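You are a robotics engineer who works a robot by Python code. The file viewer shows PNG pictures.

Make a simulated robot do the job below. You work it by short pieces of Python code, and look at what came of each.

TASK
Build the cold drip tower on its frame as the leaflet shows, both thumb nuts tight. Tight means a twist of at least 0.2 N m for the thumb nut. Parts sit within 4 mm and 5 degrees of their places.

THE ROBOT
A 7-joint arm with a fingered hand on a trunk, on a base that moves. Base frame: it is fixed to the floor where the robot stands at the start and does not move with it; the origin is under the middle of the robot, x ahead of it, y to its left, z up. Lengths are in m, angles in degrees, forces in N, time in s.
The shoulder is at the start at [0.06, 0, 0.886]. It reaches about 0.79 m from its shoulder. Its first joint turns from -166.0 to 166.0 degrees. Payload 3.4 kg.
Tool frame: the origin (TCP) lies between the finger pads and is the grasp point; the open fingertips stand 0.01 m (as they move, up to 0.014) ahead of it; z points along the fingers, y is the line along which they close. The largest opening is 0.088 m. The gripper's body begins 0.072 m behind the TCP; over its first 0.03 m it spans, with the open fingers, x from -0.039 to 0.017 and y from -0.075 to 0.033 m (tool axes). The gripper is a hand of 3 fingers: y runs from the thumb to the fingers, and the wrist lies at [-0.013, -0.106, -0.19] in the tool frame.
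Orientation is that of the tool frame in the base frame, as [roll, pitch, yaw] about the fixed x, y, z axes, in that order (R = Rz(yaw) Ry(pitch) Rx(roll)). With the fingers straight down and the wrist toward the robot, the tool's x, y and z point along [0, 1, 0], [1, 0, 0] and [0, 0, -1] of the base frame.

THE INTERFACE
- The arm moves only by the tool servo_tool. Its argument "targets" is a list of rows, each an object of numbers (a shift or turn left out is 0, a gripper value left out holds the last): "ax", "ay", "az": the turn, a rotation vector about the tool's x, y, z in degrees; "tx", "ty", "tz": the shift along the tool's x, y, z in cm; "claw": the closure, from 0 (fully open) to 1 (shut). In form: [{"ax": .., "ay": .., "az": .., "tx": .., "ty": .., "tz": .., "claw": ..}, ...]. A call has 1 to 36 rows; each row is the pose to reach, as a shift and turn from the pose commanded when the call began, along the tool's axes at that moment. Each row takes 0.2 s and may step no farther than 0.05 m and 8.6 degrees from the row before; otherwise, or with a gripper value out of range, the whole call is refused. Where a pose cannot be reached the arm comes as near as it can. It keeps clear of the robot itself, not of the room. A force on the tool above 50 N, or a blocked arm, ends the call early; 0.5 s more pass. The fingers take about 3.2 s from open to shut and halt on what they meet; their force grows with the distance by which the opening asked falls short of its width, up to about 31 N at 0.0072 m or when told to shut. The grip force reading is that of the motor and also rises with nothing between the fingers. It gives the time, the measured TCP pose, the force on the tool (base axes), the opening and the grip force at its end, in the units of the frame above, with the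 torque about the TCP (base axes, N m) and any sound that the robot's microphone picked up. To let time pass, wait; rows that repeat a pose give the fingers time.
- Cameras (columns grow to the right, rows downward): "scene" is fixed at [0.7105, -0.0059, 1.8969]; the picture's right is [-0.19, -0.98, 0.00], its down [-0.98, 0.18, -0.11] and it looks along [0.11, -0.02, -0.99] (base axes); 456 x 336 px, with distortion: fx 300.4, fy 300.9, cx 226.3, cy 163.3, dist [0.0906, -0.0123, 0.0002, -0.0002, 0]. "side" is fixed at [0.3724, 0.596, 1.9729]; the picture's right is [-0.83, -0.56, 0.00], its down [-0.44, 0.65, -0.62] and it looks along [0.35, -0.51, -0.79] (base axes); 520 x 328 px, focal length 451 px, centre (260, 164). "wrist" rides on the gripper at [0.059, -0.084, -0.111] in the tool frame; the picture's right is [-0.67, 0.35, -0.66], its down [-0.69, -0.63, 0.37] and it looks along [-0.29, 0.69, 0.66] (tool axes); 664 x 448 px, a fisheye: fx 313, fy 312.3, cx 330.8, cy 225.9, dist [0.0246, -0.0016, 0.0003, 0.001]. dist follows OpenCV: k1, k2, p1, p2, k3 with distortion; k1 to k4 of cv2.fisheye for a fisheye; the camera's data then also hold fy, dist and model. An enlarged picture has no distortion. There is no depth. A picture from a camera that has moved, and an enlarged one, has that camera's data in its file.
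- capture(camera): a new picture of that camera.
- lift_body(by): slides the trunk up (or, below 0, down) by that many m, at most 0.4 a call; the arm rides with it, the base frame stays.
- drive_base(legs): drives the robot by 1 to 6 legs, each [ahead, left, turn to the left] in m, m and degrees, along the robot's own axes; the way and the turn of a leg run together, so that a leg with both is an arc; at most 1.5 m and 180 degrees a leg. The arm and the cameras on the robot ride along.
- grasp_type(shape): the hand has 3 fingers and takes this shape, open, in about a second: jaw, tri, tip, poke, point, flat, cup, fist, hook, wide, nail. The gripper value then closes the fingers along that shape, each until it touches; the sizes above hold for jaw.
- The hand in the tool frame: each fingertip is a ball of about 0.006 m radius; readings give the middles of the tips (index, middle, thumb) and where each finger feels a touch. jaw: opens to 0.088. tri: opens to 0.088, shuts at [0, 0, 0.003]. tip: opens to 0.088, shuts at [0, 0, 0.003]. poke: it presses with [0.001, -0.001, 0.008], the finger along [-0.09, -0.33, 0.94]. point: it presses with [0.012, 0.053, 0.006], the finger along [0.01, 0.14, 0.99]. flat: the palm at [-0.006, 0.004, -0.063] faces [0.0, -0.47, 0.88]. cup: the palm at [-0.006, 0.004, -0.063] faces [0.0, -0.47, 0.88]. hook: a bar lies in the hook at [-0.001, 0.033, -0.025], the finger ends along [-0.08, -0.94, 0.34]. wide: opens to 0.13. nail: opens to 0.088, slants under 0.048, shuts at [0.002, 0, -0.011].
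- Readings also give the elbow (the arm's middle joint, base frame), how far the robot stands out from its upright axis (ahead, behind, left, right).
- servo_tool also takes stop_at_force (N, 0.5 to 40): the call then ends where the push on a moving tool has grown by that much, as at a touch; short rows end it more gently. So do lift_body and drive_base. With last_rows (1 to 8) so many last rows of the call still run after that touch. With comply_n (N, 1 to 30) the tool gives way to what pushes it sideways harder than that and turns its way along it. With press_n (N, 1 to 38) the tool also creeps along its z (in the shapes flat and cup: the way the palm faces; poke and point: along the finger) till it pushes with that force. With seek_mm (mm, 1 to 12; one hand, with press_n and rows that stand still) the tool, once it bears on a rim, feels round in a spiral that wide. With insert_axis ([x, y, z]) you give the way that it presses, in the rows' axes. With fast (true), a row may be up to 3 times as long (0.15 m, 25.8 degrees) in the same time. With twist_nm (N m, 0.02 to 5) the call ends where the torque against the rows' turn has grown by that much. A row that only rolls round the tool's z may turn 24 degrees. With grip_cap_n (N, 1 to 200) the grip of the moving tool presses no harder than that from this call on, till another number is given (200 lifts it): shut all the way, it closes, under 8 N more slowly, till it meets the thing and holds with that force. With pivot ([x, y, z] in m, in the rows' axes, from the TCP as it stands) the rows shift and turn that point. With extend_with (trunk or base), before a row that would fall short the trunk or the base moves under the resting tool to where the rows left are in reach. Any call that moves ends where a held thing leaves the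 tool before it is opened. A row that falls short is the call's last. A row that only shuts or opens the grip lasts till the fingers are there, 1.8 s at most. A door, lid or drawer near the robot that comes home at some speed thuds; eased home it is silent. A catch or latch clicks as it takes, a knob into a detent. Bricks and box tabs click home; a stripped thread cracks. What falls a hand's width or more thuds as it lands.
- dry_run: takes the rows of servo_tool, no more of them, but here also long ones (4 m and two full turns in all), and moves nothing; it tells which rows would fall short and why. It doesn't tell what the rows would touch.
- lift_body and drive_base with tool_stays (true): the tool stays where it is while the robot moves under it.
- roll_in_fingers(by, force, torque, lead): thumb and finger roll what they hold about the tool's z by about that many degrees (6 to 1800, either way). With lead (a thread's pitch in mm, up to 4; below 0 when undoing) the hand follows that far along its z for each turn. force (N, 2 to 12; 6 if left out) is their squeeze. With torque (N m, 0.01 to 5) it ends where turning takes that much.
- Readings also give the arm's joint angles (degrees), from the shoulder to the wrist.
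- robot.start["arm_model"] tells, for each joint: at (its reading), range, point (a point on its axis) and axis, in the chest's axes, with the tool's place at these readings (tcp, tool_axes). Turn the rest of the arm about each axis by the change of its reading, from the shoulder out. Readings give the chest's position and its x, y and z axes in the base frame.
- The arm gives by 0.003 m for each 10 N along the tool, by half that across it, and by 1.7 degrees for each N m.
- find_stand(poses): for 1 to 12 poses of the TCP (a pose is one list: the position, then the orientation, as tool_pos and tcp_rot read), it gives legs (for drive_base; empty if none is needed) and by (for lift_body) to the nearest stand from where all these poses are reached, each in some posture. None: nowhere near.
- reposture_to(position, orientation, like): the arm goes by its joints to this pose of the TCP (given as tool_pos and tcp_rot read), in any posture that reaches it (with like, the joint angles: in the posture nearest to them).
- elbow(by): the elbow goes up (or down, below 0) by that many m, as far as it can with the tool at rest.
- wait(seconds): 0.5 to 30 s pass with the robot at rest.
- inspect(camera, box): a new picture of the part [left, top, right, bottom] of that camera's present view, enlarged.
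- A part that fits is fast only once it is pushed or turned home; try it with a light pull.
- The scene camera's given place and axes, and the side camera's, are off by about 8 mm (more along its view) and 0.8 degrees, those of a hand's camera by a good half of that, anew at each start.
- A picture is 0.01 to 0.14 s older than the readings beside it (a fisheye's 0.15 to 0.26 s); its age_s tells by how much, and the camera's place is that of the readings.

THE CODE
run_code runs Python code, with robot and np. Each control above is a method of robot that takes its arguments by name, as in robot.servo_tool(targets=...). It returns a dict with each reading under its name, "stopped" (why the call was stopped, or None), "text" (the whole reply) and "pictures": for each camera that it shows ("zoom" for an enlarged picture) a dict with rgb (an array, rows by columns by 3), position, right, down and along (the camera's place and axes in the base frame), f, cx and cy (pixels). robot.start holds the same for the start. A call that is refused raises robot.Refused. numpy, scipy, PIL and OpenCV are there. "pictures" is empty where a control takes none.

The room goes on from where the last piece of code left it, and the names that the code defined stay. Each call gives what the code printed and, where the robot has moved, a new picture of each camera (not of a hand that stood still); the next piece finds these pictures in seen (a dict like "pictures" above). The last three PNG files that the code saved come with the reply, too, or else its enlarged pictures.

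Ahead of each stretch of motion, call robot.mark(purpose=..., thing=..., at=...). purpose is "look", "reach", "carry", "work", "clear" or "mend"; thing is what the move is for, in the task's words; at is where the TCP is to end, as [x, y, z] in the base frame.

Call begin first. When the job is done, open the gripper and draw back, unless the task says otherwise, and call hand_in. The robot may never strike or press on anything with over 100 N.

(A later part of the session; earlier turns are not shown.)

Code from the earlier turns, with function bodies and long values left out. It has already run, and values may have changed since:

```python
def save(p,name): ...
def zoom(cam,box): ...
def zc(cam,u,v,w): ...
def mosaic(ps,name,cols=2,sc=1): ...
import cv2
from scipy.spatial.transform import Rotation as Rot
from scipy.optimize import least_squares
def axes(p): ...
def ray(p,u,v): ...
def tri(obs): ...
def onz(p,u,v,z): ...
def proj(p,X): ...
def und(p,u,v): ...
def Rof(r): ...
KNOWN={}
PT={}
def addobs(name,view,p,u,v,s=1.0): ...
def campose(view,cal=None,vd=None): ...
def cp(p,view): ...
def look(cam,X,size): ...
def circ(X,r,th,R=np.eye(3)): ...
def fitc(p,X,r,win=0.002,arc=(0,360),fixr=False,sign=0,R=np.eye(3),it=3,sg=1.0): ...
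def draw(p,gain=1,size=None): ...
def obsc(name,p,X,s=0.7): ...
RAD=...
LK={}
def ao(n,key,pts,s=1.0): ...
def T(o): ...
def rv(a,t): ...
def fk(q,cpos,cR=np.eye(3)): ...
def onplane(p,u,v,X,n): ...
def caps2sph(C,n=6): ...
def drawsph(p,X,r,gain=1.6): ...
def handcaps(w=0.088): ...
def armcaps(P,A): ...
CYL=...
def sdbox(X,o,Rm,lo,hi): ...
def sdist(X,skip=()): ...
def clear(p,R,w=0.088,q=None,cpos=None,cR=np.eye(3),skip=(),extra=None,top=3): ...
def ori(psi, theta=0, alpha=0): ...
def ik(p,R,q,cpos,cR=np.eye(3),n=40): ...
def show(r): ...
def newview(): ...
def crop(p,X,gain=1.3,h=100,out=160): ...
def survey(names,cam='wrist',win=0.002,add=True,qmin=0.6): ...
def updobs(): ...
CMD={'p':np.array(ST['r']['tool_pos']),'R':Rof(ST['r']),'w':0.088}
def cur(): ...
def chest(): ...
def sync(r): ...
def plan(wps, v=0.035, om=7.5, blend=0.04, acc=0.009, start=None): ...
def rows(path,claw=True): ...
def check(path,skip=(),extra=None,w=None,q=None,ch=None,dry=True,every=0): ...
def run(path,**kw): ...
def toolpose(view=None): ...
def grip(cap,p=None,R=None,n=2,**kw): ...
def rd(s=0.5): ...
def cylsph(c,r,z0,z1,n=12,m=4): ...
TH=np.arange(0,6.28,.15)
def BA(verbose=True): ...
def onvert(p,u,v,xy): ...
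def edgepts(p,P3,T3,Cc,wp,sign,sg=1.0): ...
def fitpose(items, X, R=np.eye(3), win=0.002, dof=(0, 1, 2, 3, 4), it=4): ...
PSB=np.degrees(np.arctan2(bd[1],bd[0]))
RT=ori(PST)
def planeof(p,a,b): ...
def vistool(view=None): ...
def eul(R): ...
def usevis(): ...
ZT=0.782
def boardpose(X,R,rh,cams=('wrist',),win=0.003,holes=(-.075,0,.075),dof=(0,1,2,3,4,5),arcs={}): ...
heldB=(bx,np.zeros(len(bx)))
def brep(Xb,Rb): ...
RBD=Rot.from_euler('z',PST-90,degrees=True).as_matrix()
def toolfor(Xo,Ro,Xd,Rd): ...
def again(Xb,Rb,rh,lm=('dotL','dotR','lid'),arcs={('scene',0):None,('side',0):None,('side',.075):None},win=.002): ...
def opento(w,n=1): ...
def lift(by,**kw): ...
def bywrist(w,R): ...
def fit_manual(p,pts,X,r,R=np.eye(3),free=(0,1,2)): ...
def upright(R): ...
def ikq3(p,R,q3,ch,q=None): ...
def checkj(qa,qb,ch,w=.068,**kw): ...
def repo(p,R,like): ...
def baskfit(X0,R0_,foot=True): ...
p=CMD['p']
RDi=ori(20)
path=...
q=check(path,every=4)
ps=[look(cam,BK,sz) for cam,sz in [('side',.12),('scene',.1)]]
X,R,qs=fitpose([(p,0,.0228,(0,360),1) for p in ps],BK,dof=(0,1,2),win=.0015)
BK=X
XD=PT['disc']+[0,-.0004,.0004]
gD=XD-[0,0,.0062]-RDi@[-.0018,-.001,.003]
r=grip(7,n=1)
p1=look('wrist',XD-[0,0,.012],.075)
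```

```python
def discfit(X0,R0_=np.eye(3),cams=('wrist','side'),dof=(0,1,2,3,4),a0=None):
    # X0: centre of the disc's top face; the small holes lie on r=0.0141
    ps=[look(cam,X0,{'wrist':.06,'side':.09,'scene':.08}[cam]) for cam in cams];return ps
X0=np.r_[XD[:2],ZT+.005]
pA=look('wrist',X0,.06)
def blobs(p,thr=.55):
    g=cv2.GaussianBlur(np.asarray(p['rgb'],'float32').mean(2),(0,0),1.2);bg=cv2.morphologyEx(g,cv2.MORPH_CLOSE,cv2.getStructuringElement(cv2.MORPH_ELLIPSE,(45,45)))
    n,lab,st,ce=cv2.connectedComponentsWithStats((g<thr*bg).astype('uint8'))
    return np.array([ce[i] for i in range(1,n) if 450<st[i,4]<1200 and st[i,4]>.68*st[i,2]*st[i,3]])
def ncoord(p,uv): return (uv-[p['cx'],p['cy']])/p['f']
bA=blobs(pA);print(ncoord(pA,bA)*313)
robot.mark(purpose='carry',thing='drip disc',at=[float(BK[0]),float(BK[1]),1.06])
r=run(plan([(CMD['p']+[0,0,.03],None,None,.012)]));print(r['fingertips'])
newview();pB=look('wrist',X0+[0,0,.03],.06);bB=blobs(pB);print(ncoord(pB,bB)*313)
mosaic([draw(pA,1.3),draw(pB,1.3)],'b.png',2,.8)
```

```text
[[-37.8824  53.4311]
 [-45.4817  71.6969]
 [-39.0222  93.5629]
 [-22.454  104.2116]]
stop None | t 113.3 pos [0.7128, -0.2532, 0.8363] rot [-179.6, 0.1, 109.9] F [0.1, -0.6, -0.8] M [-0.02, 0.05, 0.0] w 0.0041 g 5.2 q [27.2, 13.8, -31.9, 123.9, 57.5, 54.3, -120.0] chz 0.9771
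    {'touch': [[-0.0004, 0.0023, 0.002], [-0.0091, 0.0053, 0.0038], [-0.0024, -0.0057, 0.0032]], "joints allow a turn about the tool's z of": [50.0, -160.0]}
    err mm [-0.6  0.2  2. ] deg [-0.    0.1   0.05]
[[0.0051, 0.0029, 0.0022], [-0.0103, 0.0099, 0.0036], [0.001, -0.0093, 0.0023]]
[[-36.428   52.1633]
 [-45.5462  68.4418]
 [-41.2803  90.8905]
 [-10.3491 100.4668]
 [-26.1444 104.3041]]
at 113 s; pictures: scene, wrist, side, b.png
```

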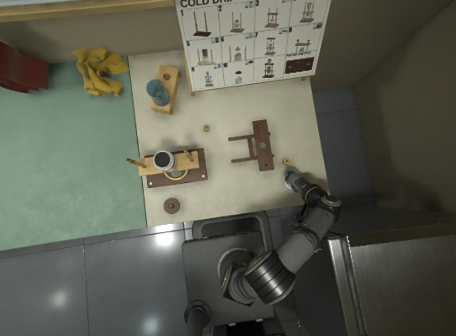

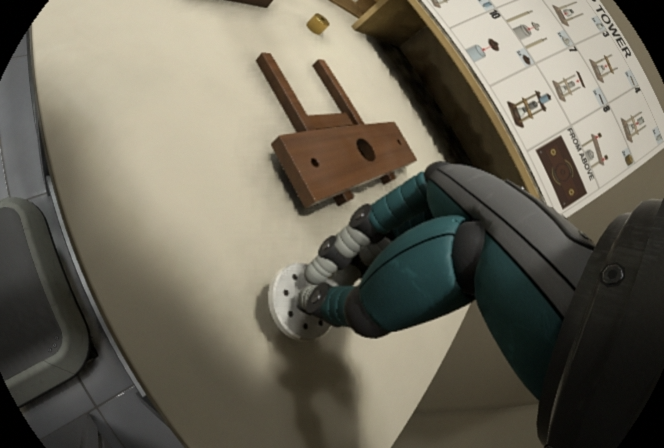

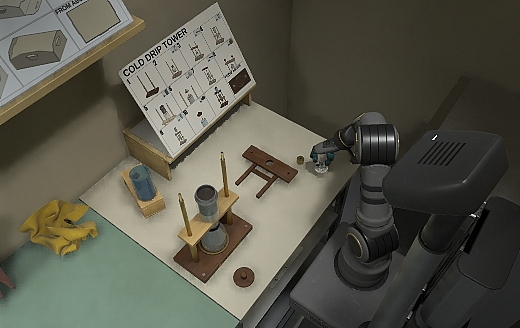

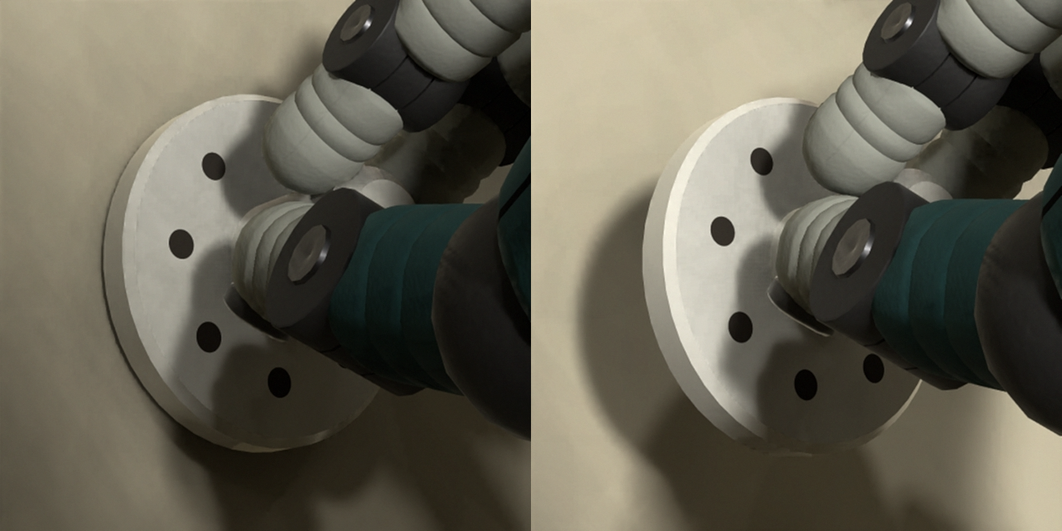

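```python
ps0=cp(LK['disc','scene'],'scene');hs=np.array([onz(ps0,u,v-456,ZT+.005) for u,v in [(204,567),(249,569),(281,603),(280,648),(248,679),(202,677),(171,644),(171,598)]]);RH=np.linalg.norm(hs-hs.mean(0),axis=1).mean();print(RH)
def discpose(p,b,X0,R0_=np.eye(3),extra=()):
    best=None
    for ph in (0,11,22,33):
        def f(x):
            R=Rot.from_rotvec(x[3:]*50).as_matrix()@R0_;H=circ(X0+x[:3],RH,np.radians(ph+np.arange(8)*45.),R);o=[]
            for pp,bb in [(p,b)]+list(extra):
                uv=proj(pp,H);j=np.linalg.norm(uv[None]-bb[:,None],axis=2).argmin(1);o.append((uv[j]-bb).ravel())
            return np.concatenate(o+[x[:3]/.01])
        so=least_squares(f,np.zeros(6),x_scale=1e-3)
        if best is None or so.cost<best.cost: best=so
    X=X0+best.x[:3];R=Rot.from_rotvec(best.x[3:]*50).as_matrix()@R0_;print('disc',X,'tilt',np.degrees(R[:2,2]).round(1),'res',np.abs(best.fun).max().round(2));return X,R
discpose(pA,bA,X0);Xd,Rd=discpose(pB,bB,X0+[0,0,.03])
r=rd(2.0)
newview();pC=look('wrist',X0+[0,0,.03],.06);bC=blobs(pC);print(ncoord(pC,bC)*313)
```

```text
0.014004476912871818
disc [ 0.7144 -0.2583  0.7869] tilt [ 0.1 -0. ] res 0.16
disc [ 0.7137 -0.2588  0.8183] tilt [ 3.  -1.1] res 0.25
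stop None | t 115.3 pos [0.7132, -0.2532, 0.836] rot [-179.6, 0.1, 109.9] F [1.1, 0.1, 0.5] M [-0.01, -0.01, 0.01] w 0.0043 g 4.4 q [27.2, 13.9, -31.9, 123.9, 57.5, 54.3, -120.0] chz 0.9771
    {'mean force': [0.03, -0.18, -0.05], 'touch': [[-0.0009, 0.0026, 0.0029], [-0.0076, 0.0062, 0.0037], [-0.0019, -0.0059, 0.0033]]}
    tips [[0.0051, 0.0029, 0.0022], [-0.0089, 0.0104, 0.0038], [0.0003, -0.011, 0.0012]]
[[-36.3826  52.1957]
 [-45.4926  68.4782]
 [-41.2305  90.9406]
 [-10.2706 100.5027]
 [-26.0904 104.3772]]
at 115 s; pictures: scene, wrist, side, 451_zoom.png
```

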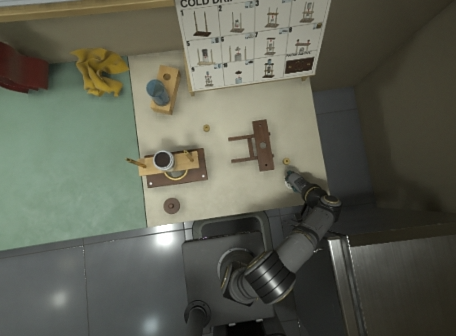

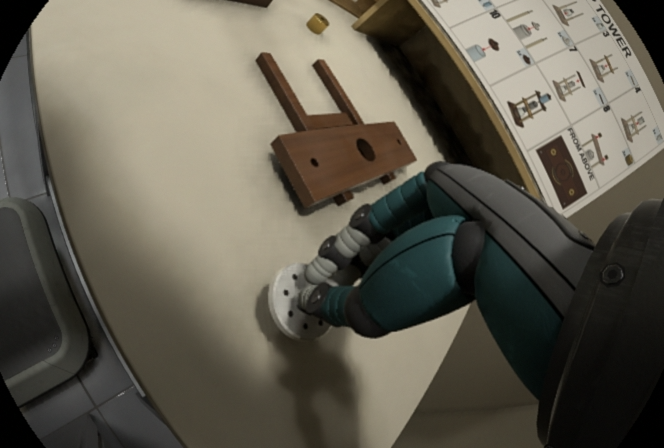

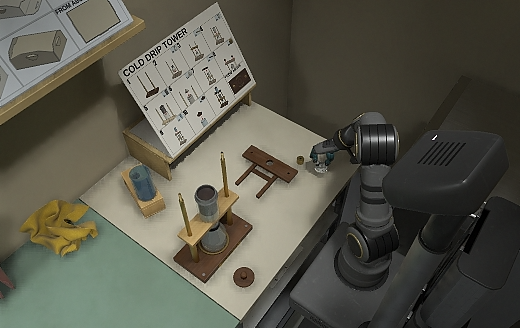

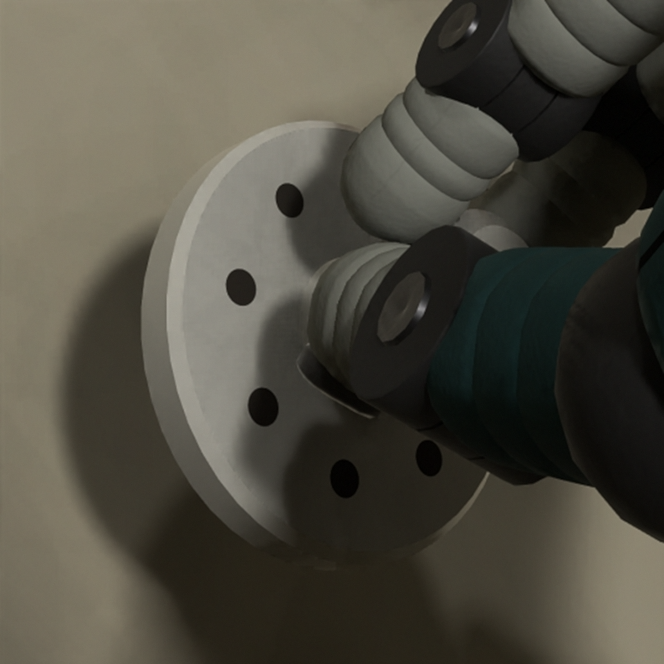

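```python
Xd,Rd=discpose(pC,bC,X0+[0,0,.03]);tp,tR=vistool();OX=tR.T@(Xd-tp);ON=tR.T@Rd[:,2];print(OX,ON)
def level(R,n_tool):
    z=R@n_tool;a=np.cross(z,[0,0,1]);return Rot.from_rotvec(a/np.linalg.norm(a)*np.arcsin(np.linalg.norm(a))).as_matrix()@R
RP=level(ori(5),ON);end=BK+[0,0,.014]-RP@OX
p=CMD['p']
path=plan([(p+[0.01,0,.05],None,None,.02),([.83,-.2,1.0],ori(15),None,.032),([.87,0,1.19],RP,None,.032),([*end[:2],1.19],RP,None,.028),(end,RP,None,.02)],blend=.06,acc=.006)
check(path,w=.01,extra=cylsph(OX[:2],.021,.018,.024))
r=run(path)
PT['bk2']=BK.copy();KNOWN['bk2']=(BK.copy(),.0002);RAD['bk2']=.0228
newview();survey(['blue','dotL','dotR','lid'],win=.003);BA(False);usevis();tp,tR=vistool()
pC=look('wrist',tp+tR@OX,.06);bC=blobs(pC);print(ncoord(pC,bC)*313)
Xd,Rd=discpose(pC,bC,tp+tR@OX)
ps=[look(cam,Xd-[0,0,.005],sz) for cam,sz in [('wrist',.08),('side',.11),('scene',.09)]]
for p in ps: p['ov']=[circ(BK,.0228,TH),circ(Xd-[0,0,.001],.021,TH,Rd)]
print((Xd-BK)*1000)
mosaic([draw(p,1.3,520) for p in ps],'b.png',3)
```

```text
disc [ 0.7142 -0.2588  0.818 ] tilt [ 3.  -1.1] res 0.25
[-0.0047 -0.0012  0.0176] [-0.0372  0.0366 -0.9986]
rows 31 ikerr 0.0 qend [-13.  -7.  16.  98. -17.  53.  27.] [(6.9, 'bask2', 'held', 30), (18.4, 'tube2', 'held', 30), (33.4, 'postR', 'held', 19), (34.1, 'table', 'held', 0), (46.7, 'postL', 'palm1', 30)]
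dry: every row is in reach
stop None | t 122.0 pos [0.8439, 0.1489, 1.0792] rot [178.0, 2.0, 95.4] F [0.9, 0.5, -0.2] M [0.01, -0.01, -0.02] w 0.0043 g 4.7 q [-11.9, -6.8, 17.1, 98.0, -16.2, 53.3, 26.5] chz 0.9773
    {'touch': [[-0.0006, 0.0023, 0.0028], [-0.0095, 0.0062, 0.0042], [-0.0026, -0.0057, 0.0026]], "joints allow a turn about the tool's z of": [90.0, -120.0]}
    err mm [-0.2  2.5 -1.1] deg [0.12 0.11 0.44]
blue [-0.7  0.5] 29.43 0.91  | dotL [0.3 0.3] 4.06 1.0  | dotR [0.3 0.6] 4.03 1.0  | lid [0.5 0.6] 6.02 1.0  | 
rms 0.37 bad []
vis tool [0.8441 0.1487 1.0809] [177.82   2.02  95.21]
[[-36.5787  53.6166]
 [-44.9193  70.6005]
 [-39.9696  92.9399]
 [ -9.2195 100.9515]
 [-24.4471 105.5109]]
disc [0.8439 0.1429 1.0635] tilt [ 0.7 -0.3] res 0.5
[-0.214   1.8394 14.5977]
at 122 s; pictures: scene, wrist, side, b.png
```

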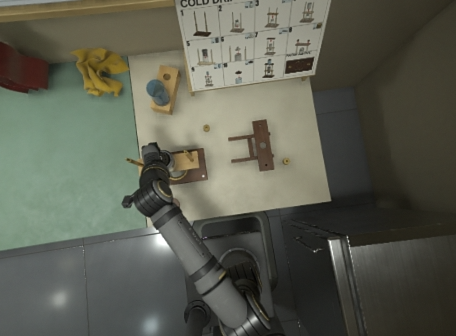

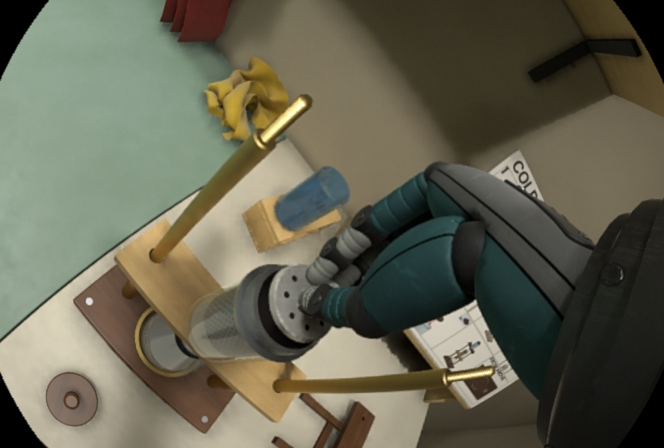

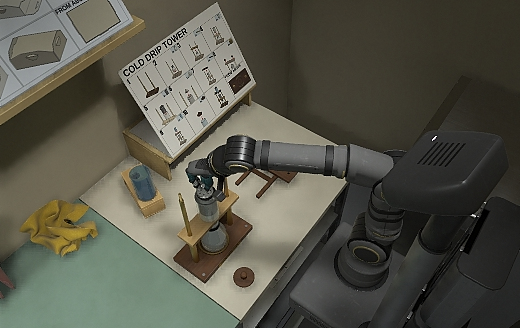

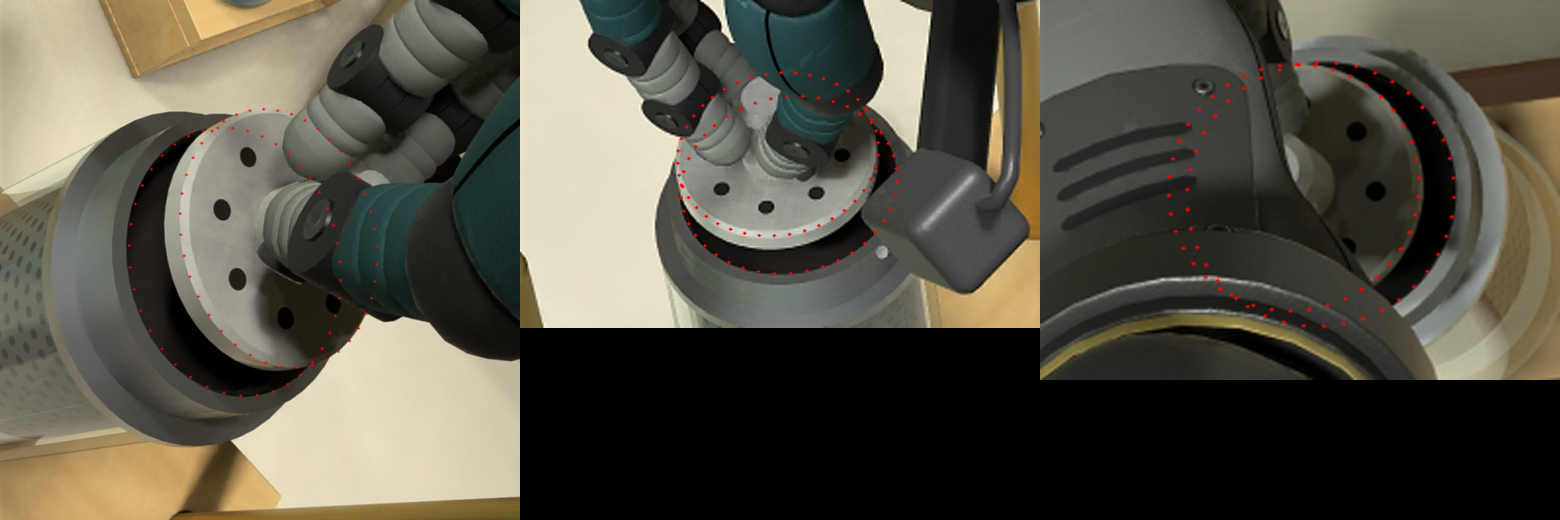

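```python
p1_,R1_=toolfor(Xd,Rd,BK+[0,0,.010],upright(Rd))
path=plan([(p1_,R1_,None,.003),(p1_-[0,0,.0175],R1_,None,.002)],blend=.001)
r=run(path,stop_at_force=3)
newview();survey(['blue','dotL','dotR','lid'],win=.003);BA(False);usevis();tp,tR=vistool()
pC=look('wrist',tp+tR@OX,.06);bC=blobs(pC);print(len(bC))
if len(bC)>=3: Xd,Rd=discpose(pC,bC,tp+tR@OX)
else: Xd=tp+tR@OX
ps=[look(cam,Xd,sz) for cam,sz in [('wrist',.08),('side',.11),('scene',.09)]]
for p in ps: p['ov']=[circ(BK,.0228,TH)]
print((Xd-BK)*1000)
mosaic([draw(p,1.3,520) for p in ps],'b.png',3)
```

```text
stop stopped in row 11: the force on the tool changed by as much as was asked; the commanded pose now lies on the row's line, as far along as the tool got | t 124.8 pos [0.8434, 0.146, 1.062] rot [177.4, 2.2, 95.3] F [0.3, -0.3, 1.3] M [0.0, -0.01, 0.02] w 0.0041 g 6.3 q [-11.6, -7.8, 17.0, 102.5, -16.9, 49.4, 27.5] chz 0.9772
    {'touch': [[-0.0001, 0.0017, 0.0036], [-0.0092, 0.0063, 0.0041], [-0.0019, -0.0049, 0.0034]], "joints allow a turn about the tool's z of": [90.0, -130.0], 'stopped in row 11': "the force on the tool changed by as much as was asked; the commanded pose now lies on the row's line, as far along as the tool got"}
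    err mm [-0.7 -1.   3.2] deg [0.19 0.29 0.1 ]
blue [2.5 0.9] 28.28 0.54 REJ | dotL [0.8 1.5] 4.07 1.0  | dotR [0.9 1.5] 4.06 1.0  | lid [-0.5  0.8] 7.08 0.51 REJ | 
rms 0.37 bad []
vis tool [0.8442 0.1466 1.0615] [177.4    2.32  95.18]
5
disc [0.8441 0.1407 1.0444] tilt [0.3 0.1] res 0.24
[ 0.0636 -0.3642 -4.4321]
at 125 s; pictures: scene, wrist, side, b.png
```

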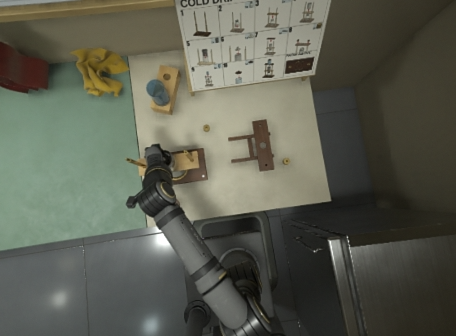

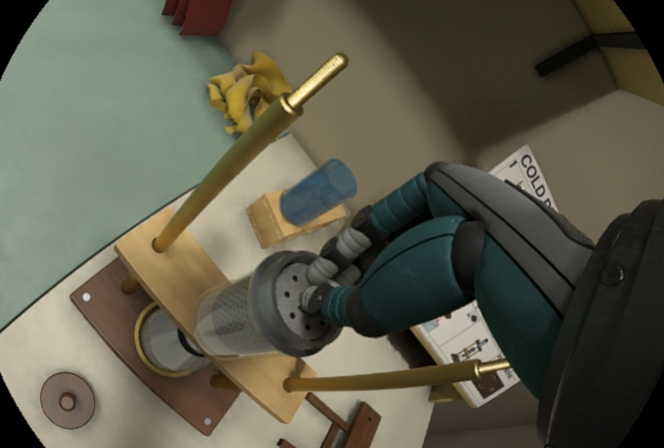

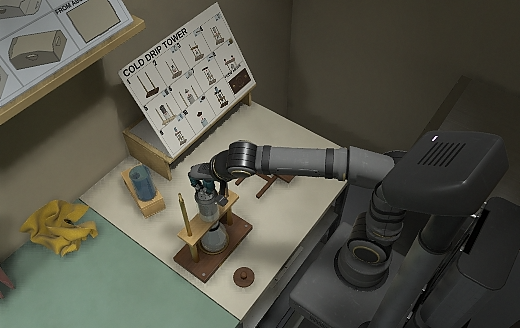

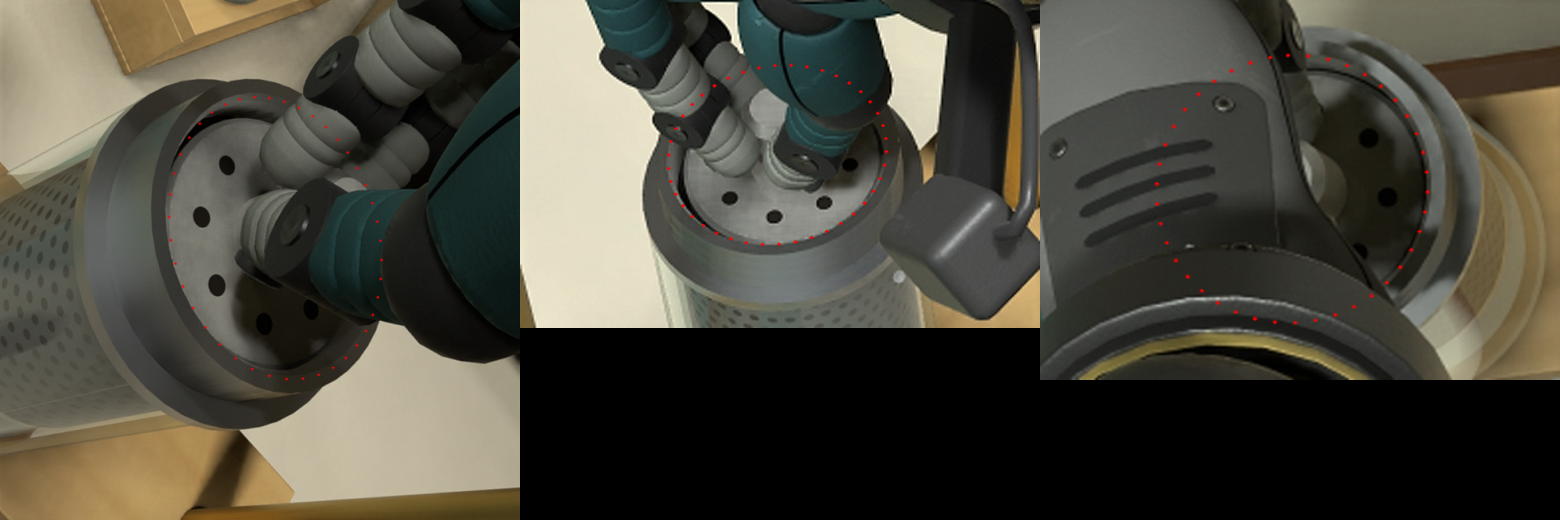

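```python
robot.mark(purpose='clear',thing='drip disc',at=[0.85,0.14,1.17])
r=opento(.024)
CYL['knob']=(BK[:2],.007,1.04,1.064)
p=CMD['p']
for psi in (PSB-90,PSB+90):
    RB=ori(psi);gB=PT['db_mid']+[0,0,-0.0058+0.0028]-RB@[-0.0006,-0.0005,0]
    path=plan([(p+[0,0,.035],None,None,.018),([.86,.135,1.17],ori(0),.04),([.885,0,1.175],ori(psi*.15),.055),([.875,-.16,1.0],ori(psi*.7),.066),(gB+[0,0,.10],RB,.066),(gB+[0,0,.03],RB,.066,.018)],blend=.06)
    check(path,every=6,dry=False)
```

```text
stop None | t 126.2 pos [0.8433, 0.1463, 1.0608] rot [177.4, 2.2, 95.3] F [0.7, 0.1, -0.1] M [-0.03, 0.0, -0.02] w 0.023 g 0.1 q [-11.6, -7.8, 17.0, 102.6, -16.9, 49.3, 27.5] chz 0.9773
    {'mean force': [-0.22, -0.01, 0.6], "joints allow a turn about the tool's z of": [90.0, -130.0]}
    0 [0.844 0.147 1.066] [-12.  -8.  17. 102. -17.  50.  27.]
    6 [0.87  0.08  1.172] [ -7.   0.  12.  72. -14.  73.  22.]
    12 [ 0.88  -0.087  1.08 ] [  3.  -2.   3.  92. -26.  62.  46.]
    18 [ 0.87  -0.183  0.929] [  5.  16.  -2.  99. -41.  62.  95.]
    24 [ 0.869 -0.191  0.835] [  4.  27.  -4. 102. -44.  55. 110.]
rows 26 ikerr 0.0 qend [  4.  28.  -4. 102. -44.  55. 111.] [(3.6, 'knob', 't1', 0), (7.0, 'bask2', 't1', 0), (18.5, 'tube2', 't1', 0), (32.4, 'postR', 't1', 6), (41.6, 'postL', 'palm1', 0)]
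    0 [0.844 0.147 1.066] [-12.  -8.  17. 102. -17.  50.  27.]
    6 [0.87  0.083 1.172] [-6. -0. 11. 73. -5. 70.  9.]
    12 [ 0.88  -0.085  1.082] [ 15.   8.  -6.  81.  34.  75. -66.]
    18 [ 0.87  -0.182  0.929] [  28.   37.   -5.   68.   36.   93. -119.]
    24 [ 0.867 -0.19   0.835] [  28.   47.   -5.   70.   34.   87. -131.]
rows 26 ikerr 0.0 qend [  28.   47.   -5.   70.   34.   86. -131.] [(3.6, 'knob', 't1', 0), (6.9, 'bask2', 't1', 0), (18.4, 'tube2', 't1', 0), (31.7, 'postR', 't1', 6), (41.6, 'postL', 'palm1', 0)]
at 126 s; pictures: scene, wrist, side
```

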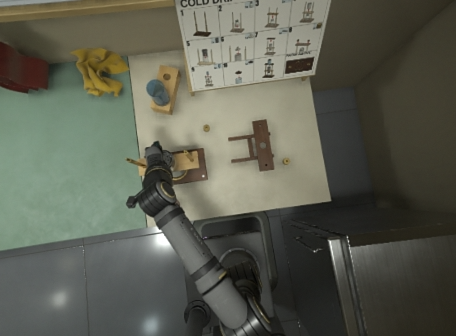

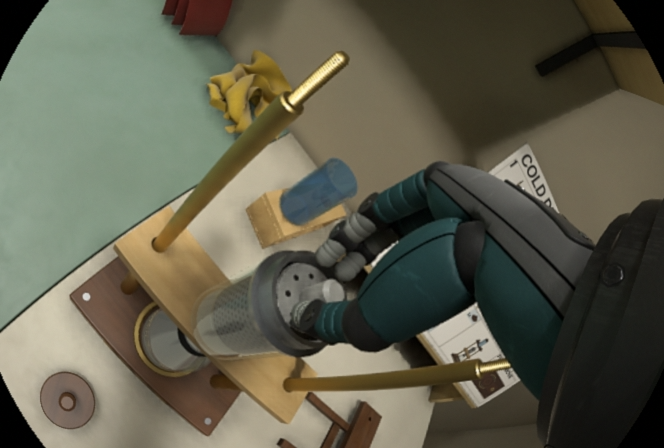

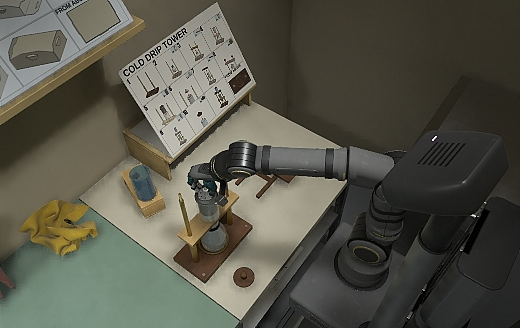

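```python
robot.mark(purpose='reach',thing='dark shelf',at=[float(x) for x in gB])
r=run(path)
RAD['db_near']=RAD['db_far']=.004
newview();survey(['db_near','db_mid','db_far','dotR','nutB'],win=.004);BA(['db_mid']);usevis()
ps=[look(cam,BK,sz) for cam,sz in [('side',.12),('scene',.1)]];mosaic([draw(p,1.2,500) for p in ps],'b.png',2)
gB=PT['db_mid']+[0,0,-0.0058+0.0028]-RB@[-0.0006,-0.0005,0]
r=run(plan([(gB+[0,0,.016],RB,None,.01),(gB,RB,None,.007)]))
newview();ims=survey(['db_near','db_mid','db_far','dotR','nutB'],win=.003);BA(False);usevis();print((gB-CMD['p'])*1000);mosaic(ims,'a.png',5)
```

```text
stop None | t 132.0 pos [0.8672, -0.1906, 0.8324] rot [-179.9, 0.3, 177.1] F [0.2, -0.3, 0.3] M [-0.03, 0.04, 0.0] w 0.0668 g 0.1 q [29.0, 46.3, -3.3, 70.8, 33.4, 85.4, -131.0] chz 0.9772
    {"joints allow a turn about the tool's z of": [110.0, -70.0]}
    err mm [-0.2 -0.2  0.8] deg [-0.11 -0.29 -0.14]
db_near [ 0.3 -0.1] 4.08 0.8  | db_mid [ 0.5 -0.1] 12.57 0.67  | db_far [ 0.7 -0.6] 3.44 0.37 REJ | dotR [ 0.3 -1.3] 4.03 1.0  | nutB [ 0.5 -0.2] 3.35 1.0  | 
rms 0.37 bad []
wrist [0.6 0.1 1.7] [ 0.17 -0.31  0.08] view [-0.31 -0.02 -0.03  0.07  0.05  0.08]
db_mid [ 0.8681 -0.191   0.8045] [0.4 0.3 0.6]
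vis tool [ 0.867  -0.1901  0.8313] [179.92   0.04 177.01]
stop None | t 133.4 pos [0.8698, -0.1938, 0.8032] rot [-179.9, 0.3, 177.1] F [0.8, 0.2, 0.8] M [-0.03, -0.02, 0.01] w 0.0668 g 0.0 q [29.4, 50.0, -2.9, 70.1, 33.5, 82.8, -132.6] chz 0.9772
    {"joints allow a turn about the tool's z of": [110.0, -70.0]}
    err mm [ 2.3 -3.4  1.7] deg [-0.11 -0.29 -0.14]
db_near [ 1.6 -1.4] 4.03 0.78  | db_mid [ 1.  -1.5] 12.47 0.53 REJ | db_far [ 0.1 -1.6] 3.81 0.93  | dotR [ 1.7 -5. ] 3.98 1.0  | nutB [ 1.6 -0.6] 3.32 1.0  | 
rms 0.37 bad []
vis tool [ 0.8702 -0.1923  0.8041] [179.92   0.13 176.99]
[-2.6596  1.8631 -2.5976]
at 133 s; pictures: scene, wrist, side, b.png, a.png
```

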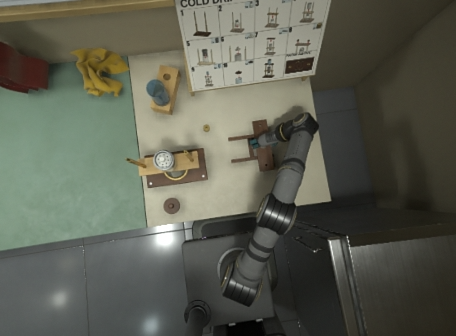

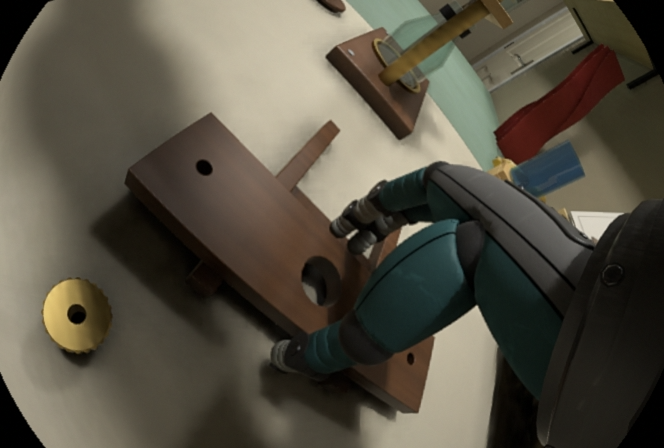

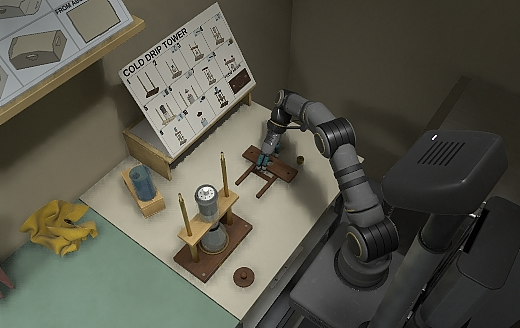

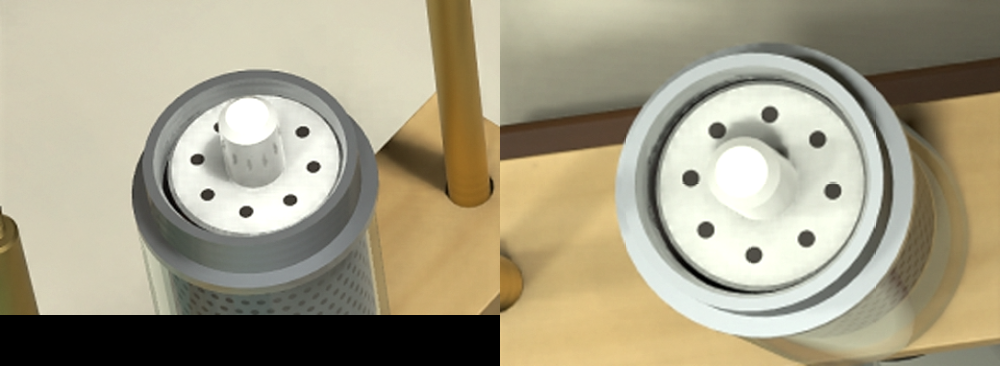

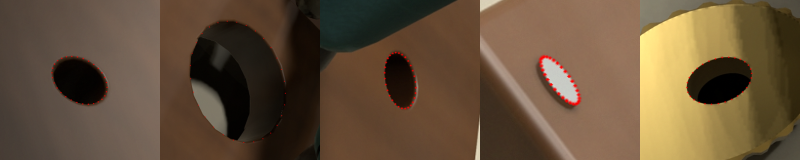

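```python
r=run([((gB+CMD['p'])/2,CMD['R'],.064),(gB,CMD['R'],.060)])
newview();ims=survey(['db_near','db_mid','db_far','dotR','nutB'],win=.003);BA(False);usevis();d=gB-CMD['p'];print(d*1000)
if np.abs(d).max()<.0016:
    r=grip(10,n=1)
    newview();survey(['nutB','dotR'],win=0.003);BA(False);usevis()
    Xb,Rb,ims,its=boardpose(PT['db_mid'],Rot.from_euler('z',PSB,degrees=True).as_matrix(),.004);mosaic(ims,'a.png',3)
```

```text
stop None | t 134.4 pos [0.8663, -0.1919, 0.8] rot [-179.9, 0.3, 177.1] F [-0.4, -0.6, -0.1] M [0.02, 0.01, 0.01] w 0.0589 g 0.0 q [29.4, 49.4, -2.9, 71.8, 33.5, 81.9, -133.2] chz 0.9772
    {"joints allow a turn about the tool's z of": [110.0, -70.0]}
    err mm [-1.2 -1.5 -1.5] deg [-0.19 -0.16  0.1 ]
db_near [-0.2  0.6] 4.09 0.74  | db_mid [-0.3  0.6] 12.48 0.49 REJ | db_far [-0.2  0.8] 3.84 0.94  | dotR [-0.5  1.2] 4.06 1.0  | nutB [-0.1  0.6] 3.36 1.0  | 
rms 0.37 bad []
vis tool [ 0.8668 -0.1908  0.799 ] [179.93   0.18 177.02]
[0.6765 0.3909 2.543 ]
at 134 s; pictures: scene, wrist, side, 499_zoom.png, 500_zoom.png, 501_zoom.png
```

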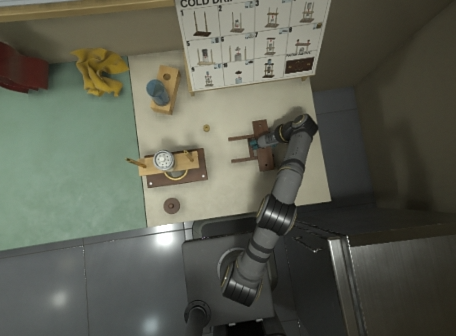

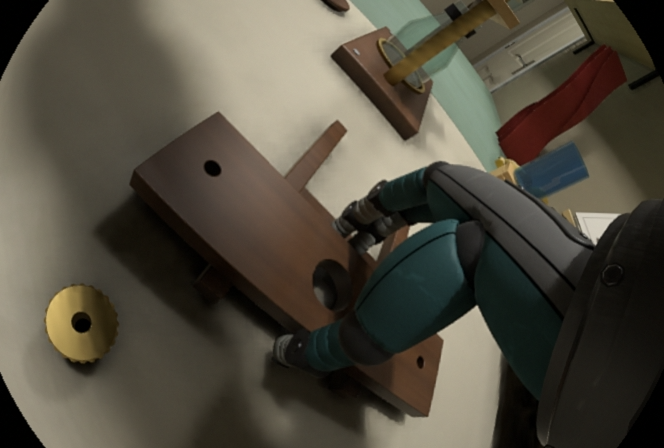

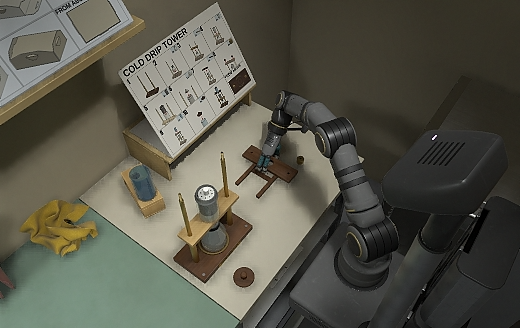

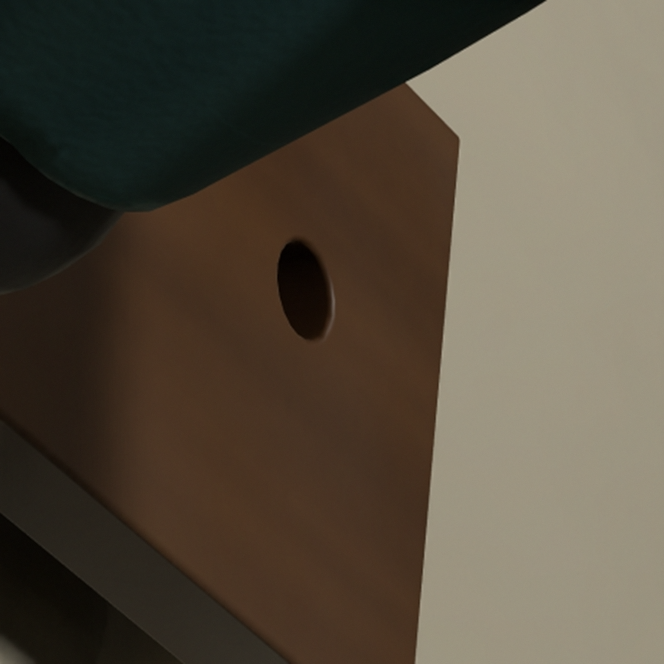

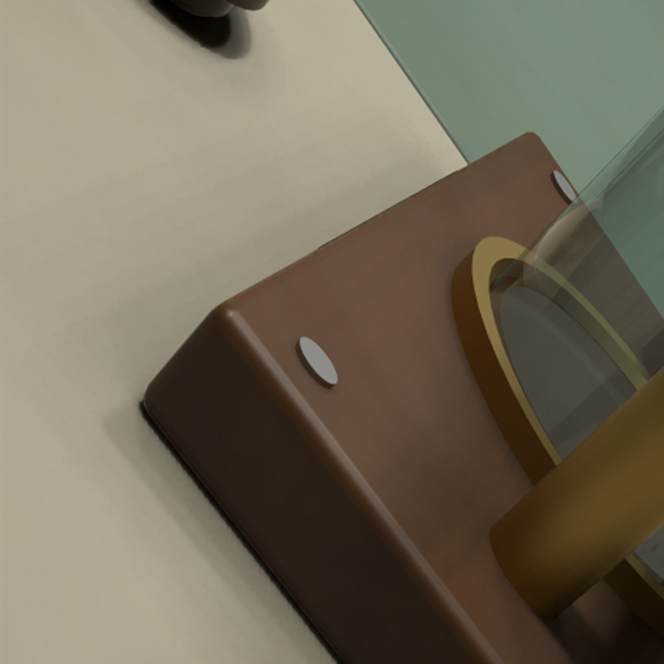

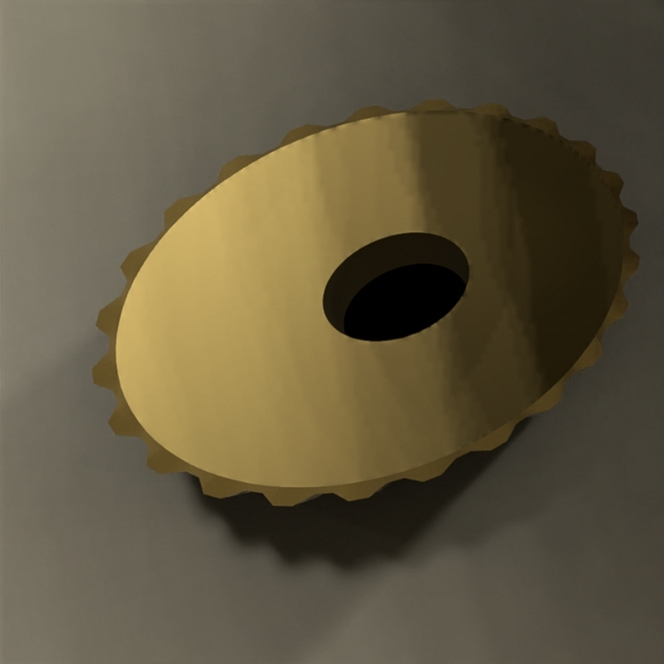

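```python
p=CMD['p']+[.0008,0,.0017]
r=run([(p,CMD['R'],.06),(p,CMD['R'],0.0)],grip_cap_n=10);print(r['fingertips'])
newview();survey(['nutB','dotR'],win=0.003);BA(False);usevis()
Xb,Rb,ims,its=boardpose(PT['db_mid'],Rot.from_euler('z',PSB,degrees=True).as_matrix(),.004);mosaic(ims,'a.png',3)
tp,tR=vistool();OX,OR=tR.T@(Xb-tp),tR.T@Rb;print(OX,eul(OR))
```

```text
stop None | t 135.9 pos [0.8664, -0.1909, 0.8022] rot [-179.9, 0.3, 177.1] F [-0.1, -0.7, 0.1] M [0.02, 0.0, -0.01] w 0.0495 g 9.9 q [29.4, 49.2, -2.9, 71.9, 33.5, 82.0, -133.1] chz 0.9772
    {'touch': [[0.0053, 0.0264, 0.0027], [-0.0092, 0.0269, 0.0025], [0.0005, -0.0277, 0.0034]], "joints allow a turn about the tool's z of": [110.0, -70.0]}
    err mm [-1.2 -0.1  1.5] deg [-0.18 -0.11  0.08]
[[0.0045, 0.0301, 0.0028], [-0.0088, 0.0298, 0.0032], [0.0, -0.0322, 0.0031]]
nutB [0.  0.7] 3.37 1.0  | dotR [0.5 2.4] 4.07 1.0  | 
rms 0.36 bad []
vis tool [ 0.8667 -0.1908  0.801 ] [-180.      0.12  177.01]
board [ 0.8679 -0.1926  0.8051] [ 0.21  0.14 -3.07] [0.64, 0.52, 0.41]
[-0.0013 -0.0017 -0.0041] [-179.79   -0.26 -179.92]
at 136 s; pictures: scene, wrist, side, a.png
```

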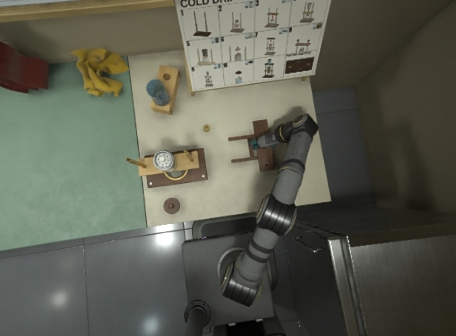

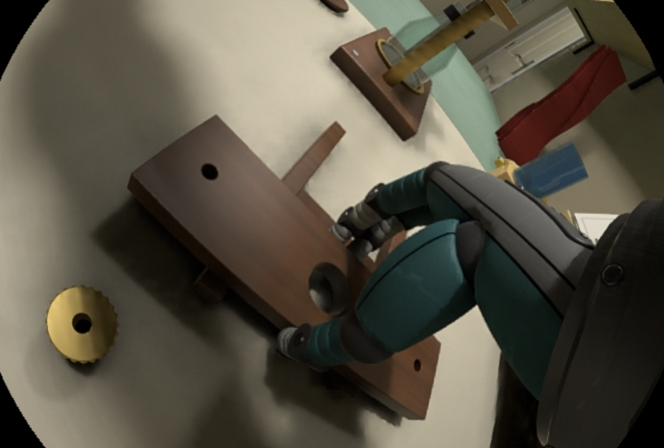

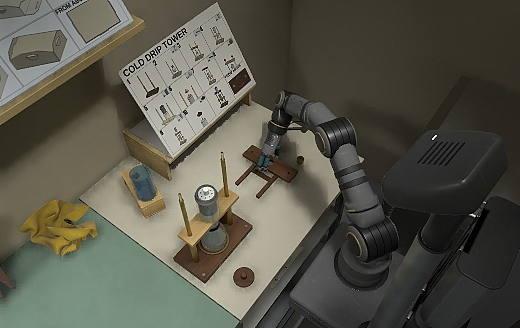

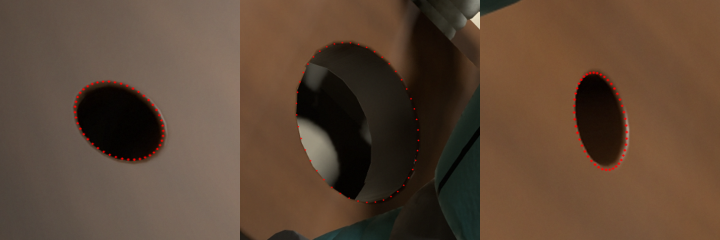

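```python
TC=PT['ring'][:2];end=np.r_[TC,PT['tipL'][2]+.012+.010]-RT@OX
robot.mark(purpose='carry',thing='dark shelf',at=[float(end[0]),float(end[1]),1.114])
p=CMD['p']
path=plan([(p+[0,0,.04],RB,None,.015),([.86,-.16,1.0],ori(40),None,.03),([.85,-.08,1.18],RT,None,.03),([*end[:2],1.185],RT,None,.03),(end,RT,None,.01)],blend=.04,acc=.006,om=6.5)
check(path,extra=heldB,w=.05)
r=run(path)
newview();survey(['dotL','dotR','lid','blue'],win=0.004);BA(False);usevis()
tp,tR=vistool()
Xb,Rb,ims,its=boardpose(tp+tR@OX,tR@OR,.0039)
ARC={('scene',0):None,('side',0):None,('side',.075):None}
Xb,Rb,ims,its=boardpose(Xb,Rb,.0039,cams=('wrist','scene','side'),win=.002,arcs=ARC);brep(Xb,Rb);mosaic(ims,'a.png',3)
```

```text
rows 34 ikerr 0.0 qend [ -3.  -1.  27.  79. -18.  71.  32.] [(9.1, 'postR', 'held', 33), (9.2, 'postL', 'held', 33), (14.4, 'table', 't1', 0), (76.8, 'knob', 'held', 33), (91.8, 'bask2', 't1', 33)]
dry: every row is in reach
stop None | t 143.3 pos [0.8447, 0.1447, 1.1484] rot [179.8, 0.0, 87.6] F [0.1, -0.3, -0.9] M [0.01, 0.02, -0.02] w 0.0478 g 9.9 q [-2.3, -2.0, 27.6, 79.3, -17.8, 70.2, 31.1] chz 0.9772
    {'touch': [[0.005, 0.0257, 0.0022], [-0.0089, 0.0251, 0.0027], [-0.0002, -0.0286, 0.0016]], "joints allow a turn about the tool's z of": [60.0, -110.0]}
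    err mm [-3.   1.6 -1.4] deg [-0.01 -0.2   0.35]
dotL [ 1.  -1.1] 4.06 1.0  | dotR [ 1.1 -0.7] 4.03 1.0  | lid [-0.1 -0.6] 7.3 0.46 REJ | blue [ 0.1 -0.6] 29.45 0.62  | 
rms 0.36 bad []
vis tool [0.8452 0.1443 1.1496] [179.75   0.04  87.57]
board [0.8435 0.1431 1.1539] [  0.44   0.9  -92.67] [0.86, 0.74, 0.74]
board [0.8434 0.143  1.154 ] [  0.34   1.01 -92.58] [0.77, 0.68, 0.71, 0.71, 0.28, 0.22]
holes-tips mm [-2.6  1.2 17.4] [-2.2  1.4 14.7] tilt [-0.38 -1.  ]
at 143 s; pictures: scene, wrist, side, a.png
```

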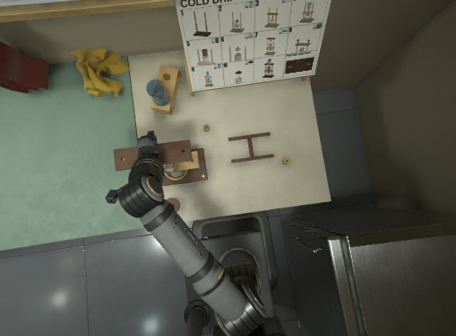

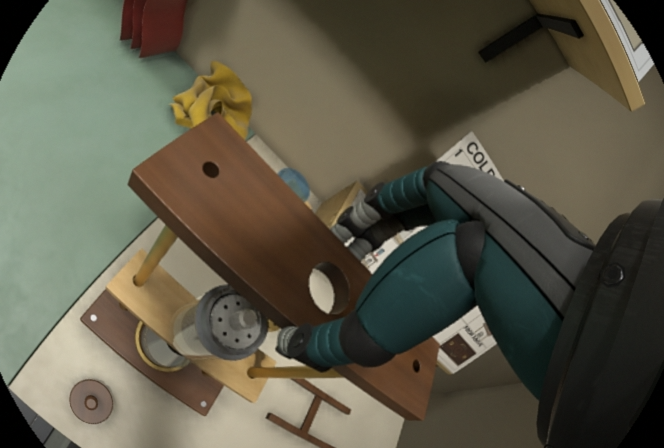

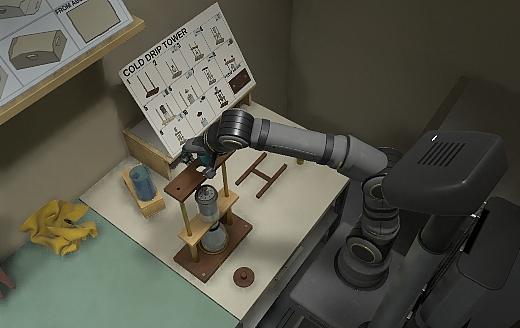

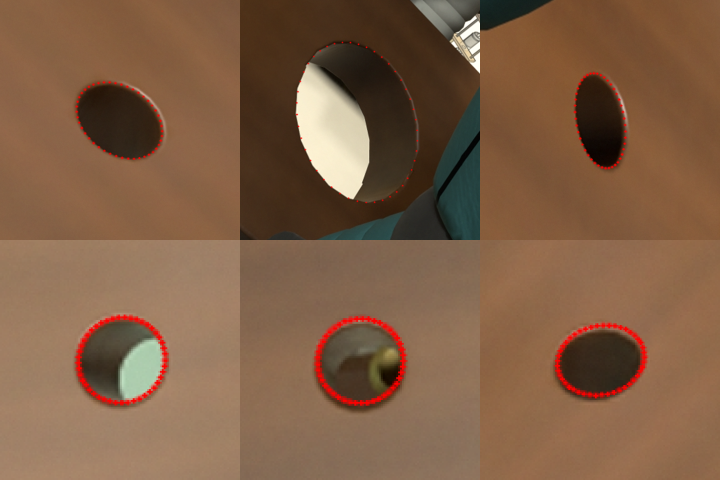

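```python
p1_,R1_=toolfor(Xb-[.0002,0,0],Rb,[*TC,1.1468],RBD)
r=run(plan([(p1_,R1_,None,.003)]),stop_at_force=5)
LM=('dotL','dotR','lid','blue')
Xb,Rb=again(np.r_[TC,r['tool_pos'][2]+.005],RBD,.0039,LM,win=.0025)
```

```text
stop None | t 145.0 pos [0.8483, 0.1431, 1.1425] rot [-179.5, 1.0, 87.6] F [-0.7, 0.4, -0.9] M [-0.02, -0.01, 0.0] w 0.0478 g 9.5 q [-2.4, -1.2, 27.7, 79.6, -18.7, 70.3, 31.1] chz 0.9772
    {'touch': [[0.0048, 0.0254, 0.003], [-0.0087, 0.0267, 0.0032], [-0.0004, -0.0291, 0.0016]], "joints allow a turn about the tool's z of": [60.0, -110.0]}
    err mm [0.5 0.  0.2] deg [0.07 0.41 0.19]
dotL [ 0.9 -1.7] 4.07 1.0  | dotR [ 1.1 -1.9] 4.05 1.0  | lid [-0.3 -1. ] 7.32 0.47 REJ | blue [ 1.3 -1.2] 29.61 0.66  | 
rms 0.36 bad []
vis tool [0.8473 0.1429 1.1425] [-179.64    1.08   87.59]
board [0.8458 0.1417 1.1468] [ -0.11  -0.13 -92.66] [0.78, 0.78, 0.71, 0.29, 0.24, 0.13]
holes-tips mm [-0.2 -0.2  8.7] [ 0.  -0.1  9.1] tilt [0.11 0.13]
at 145 s; pictures: scene, wrist, side, a.png
```

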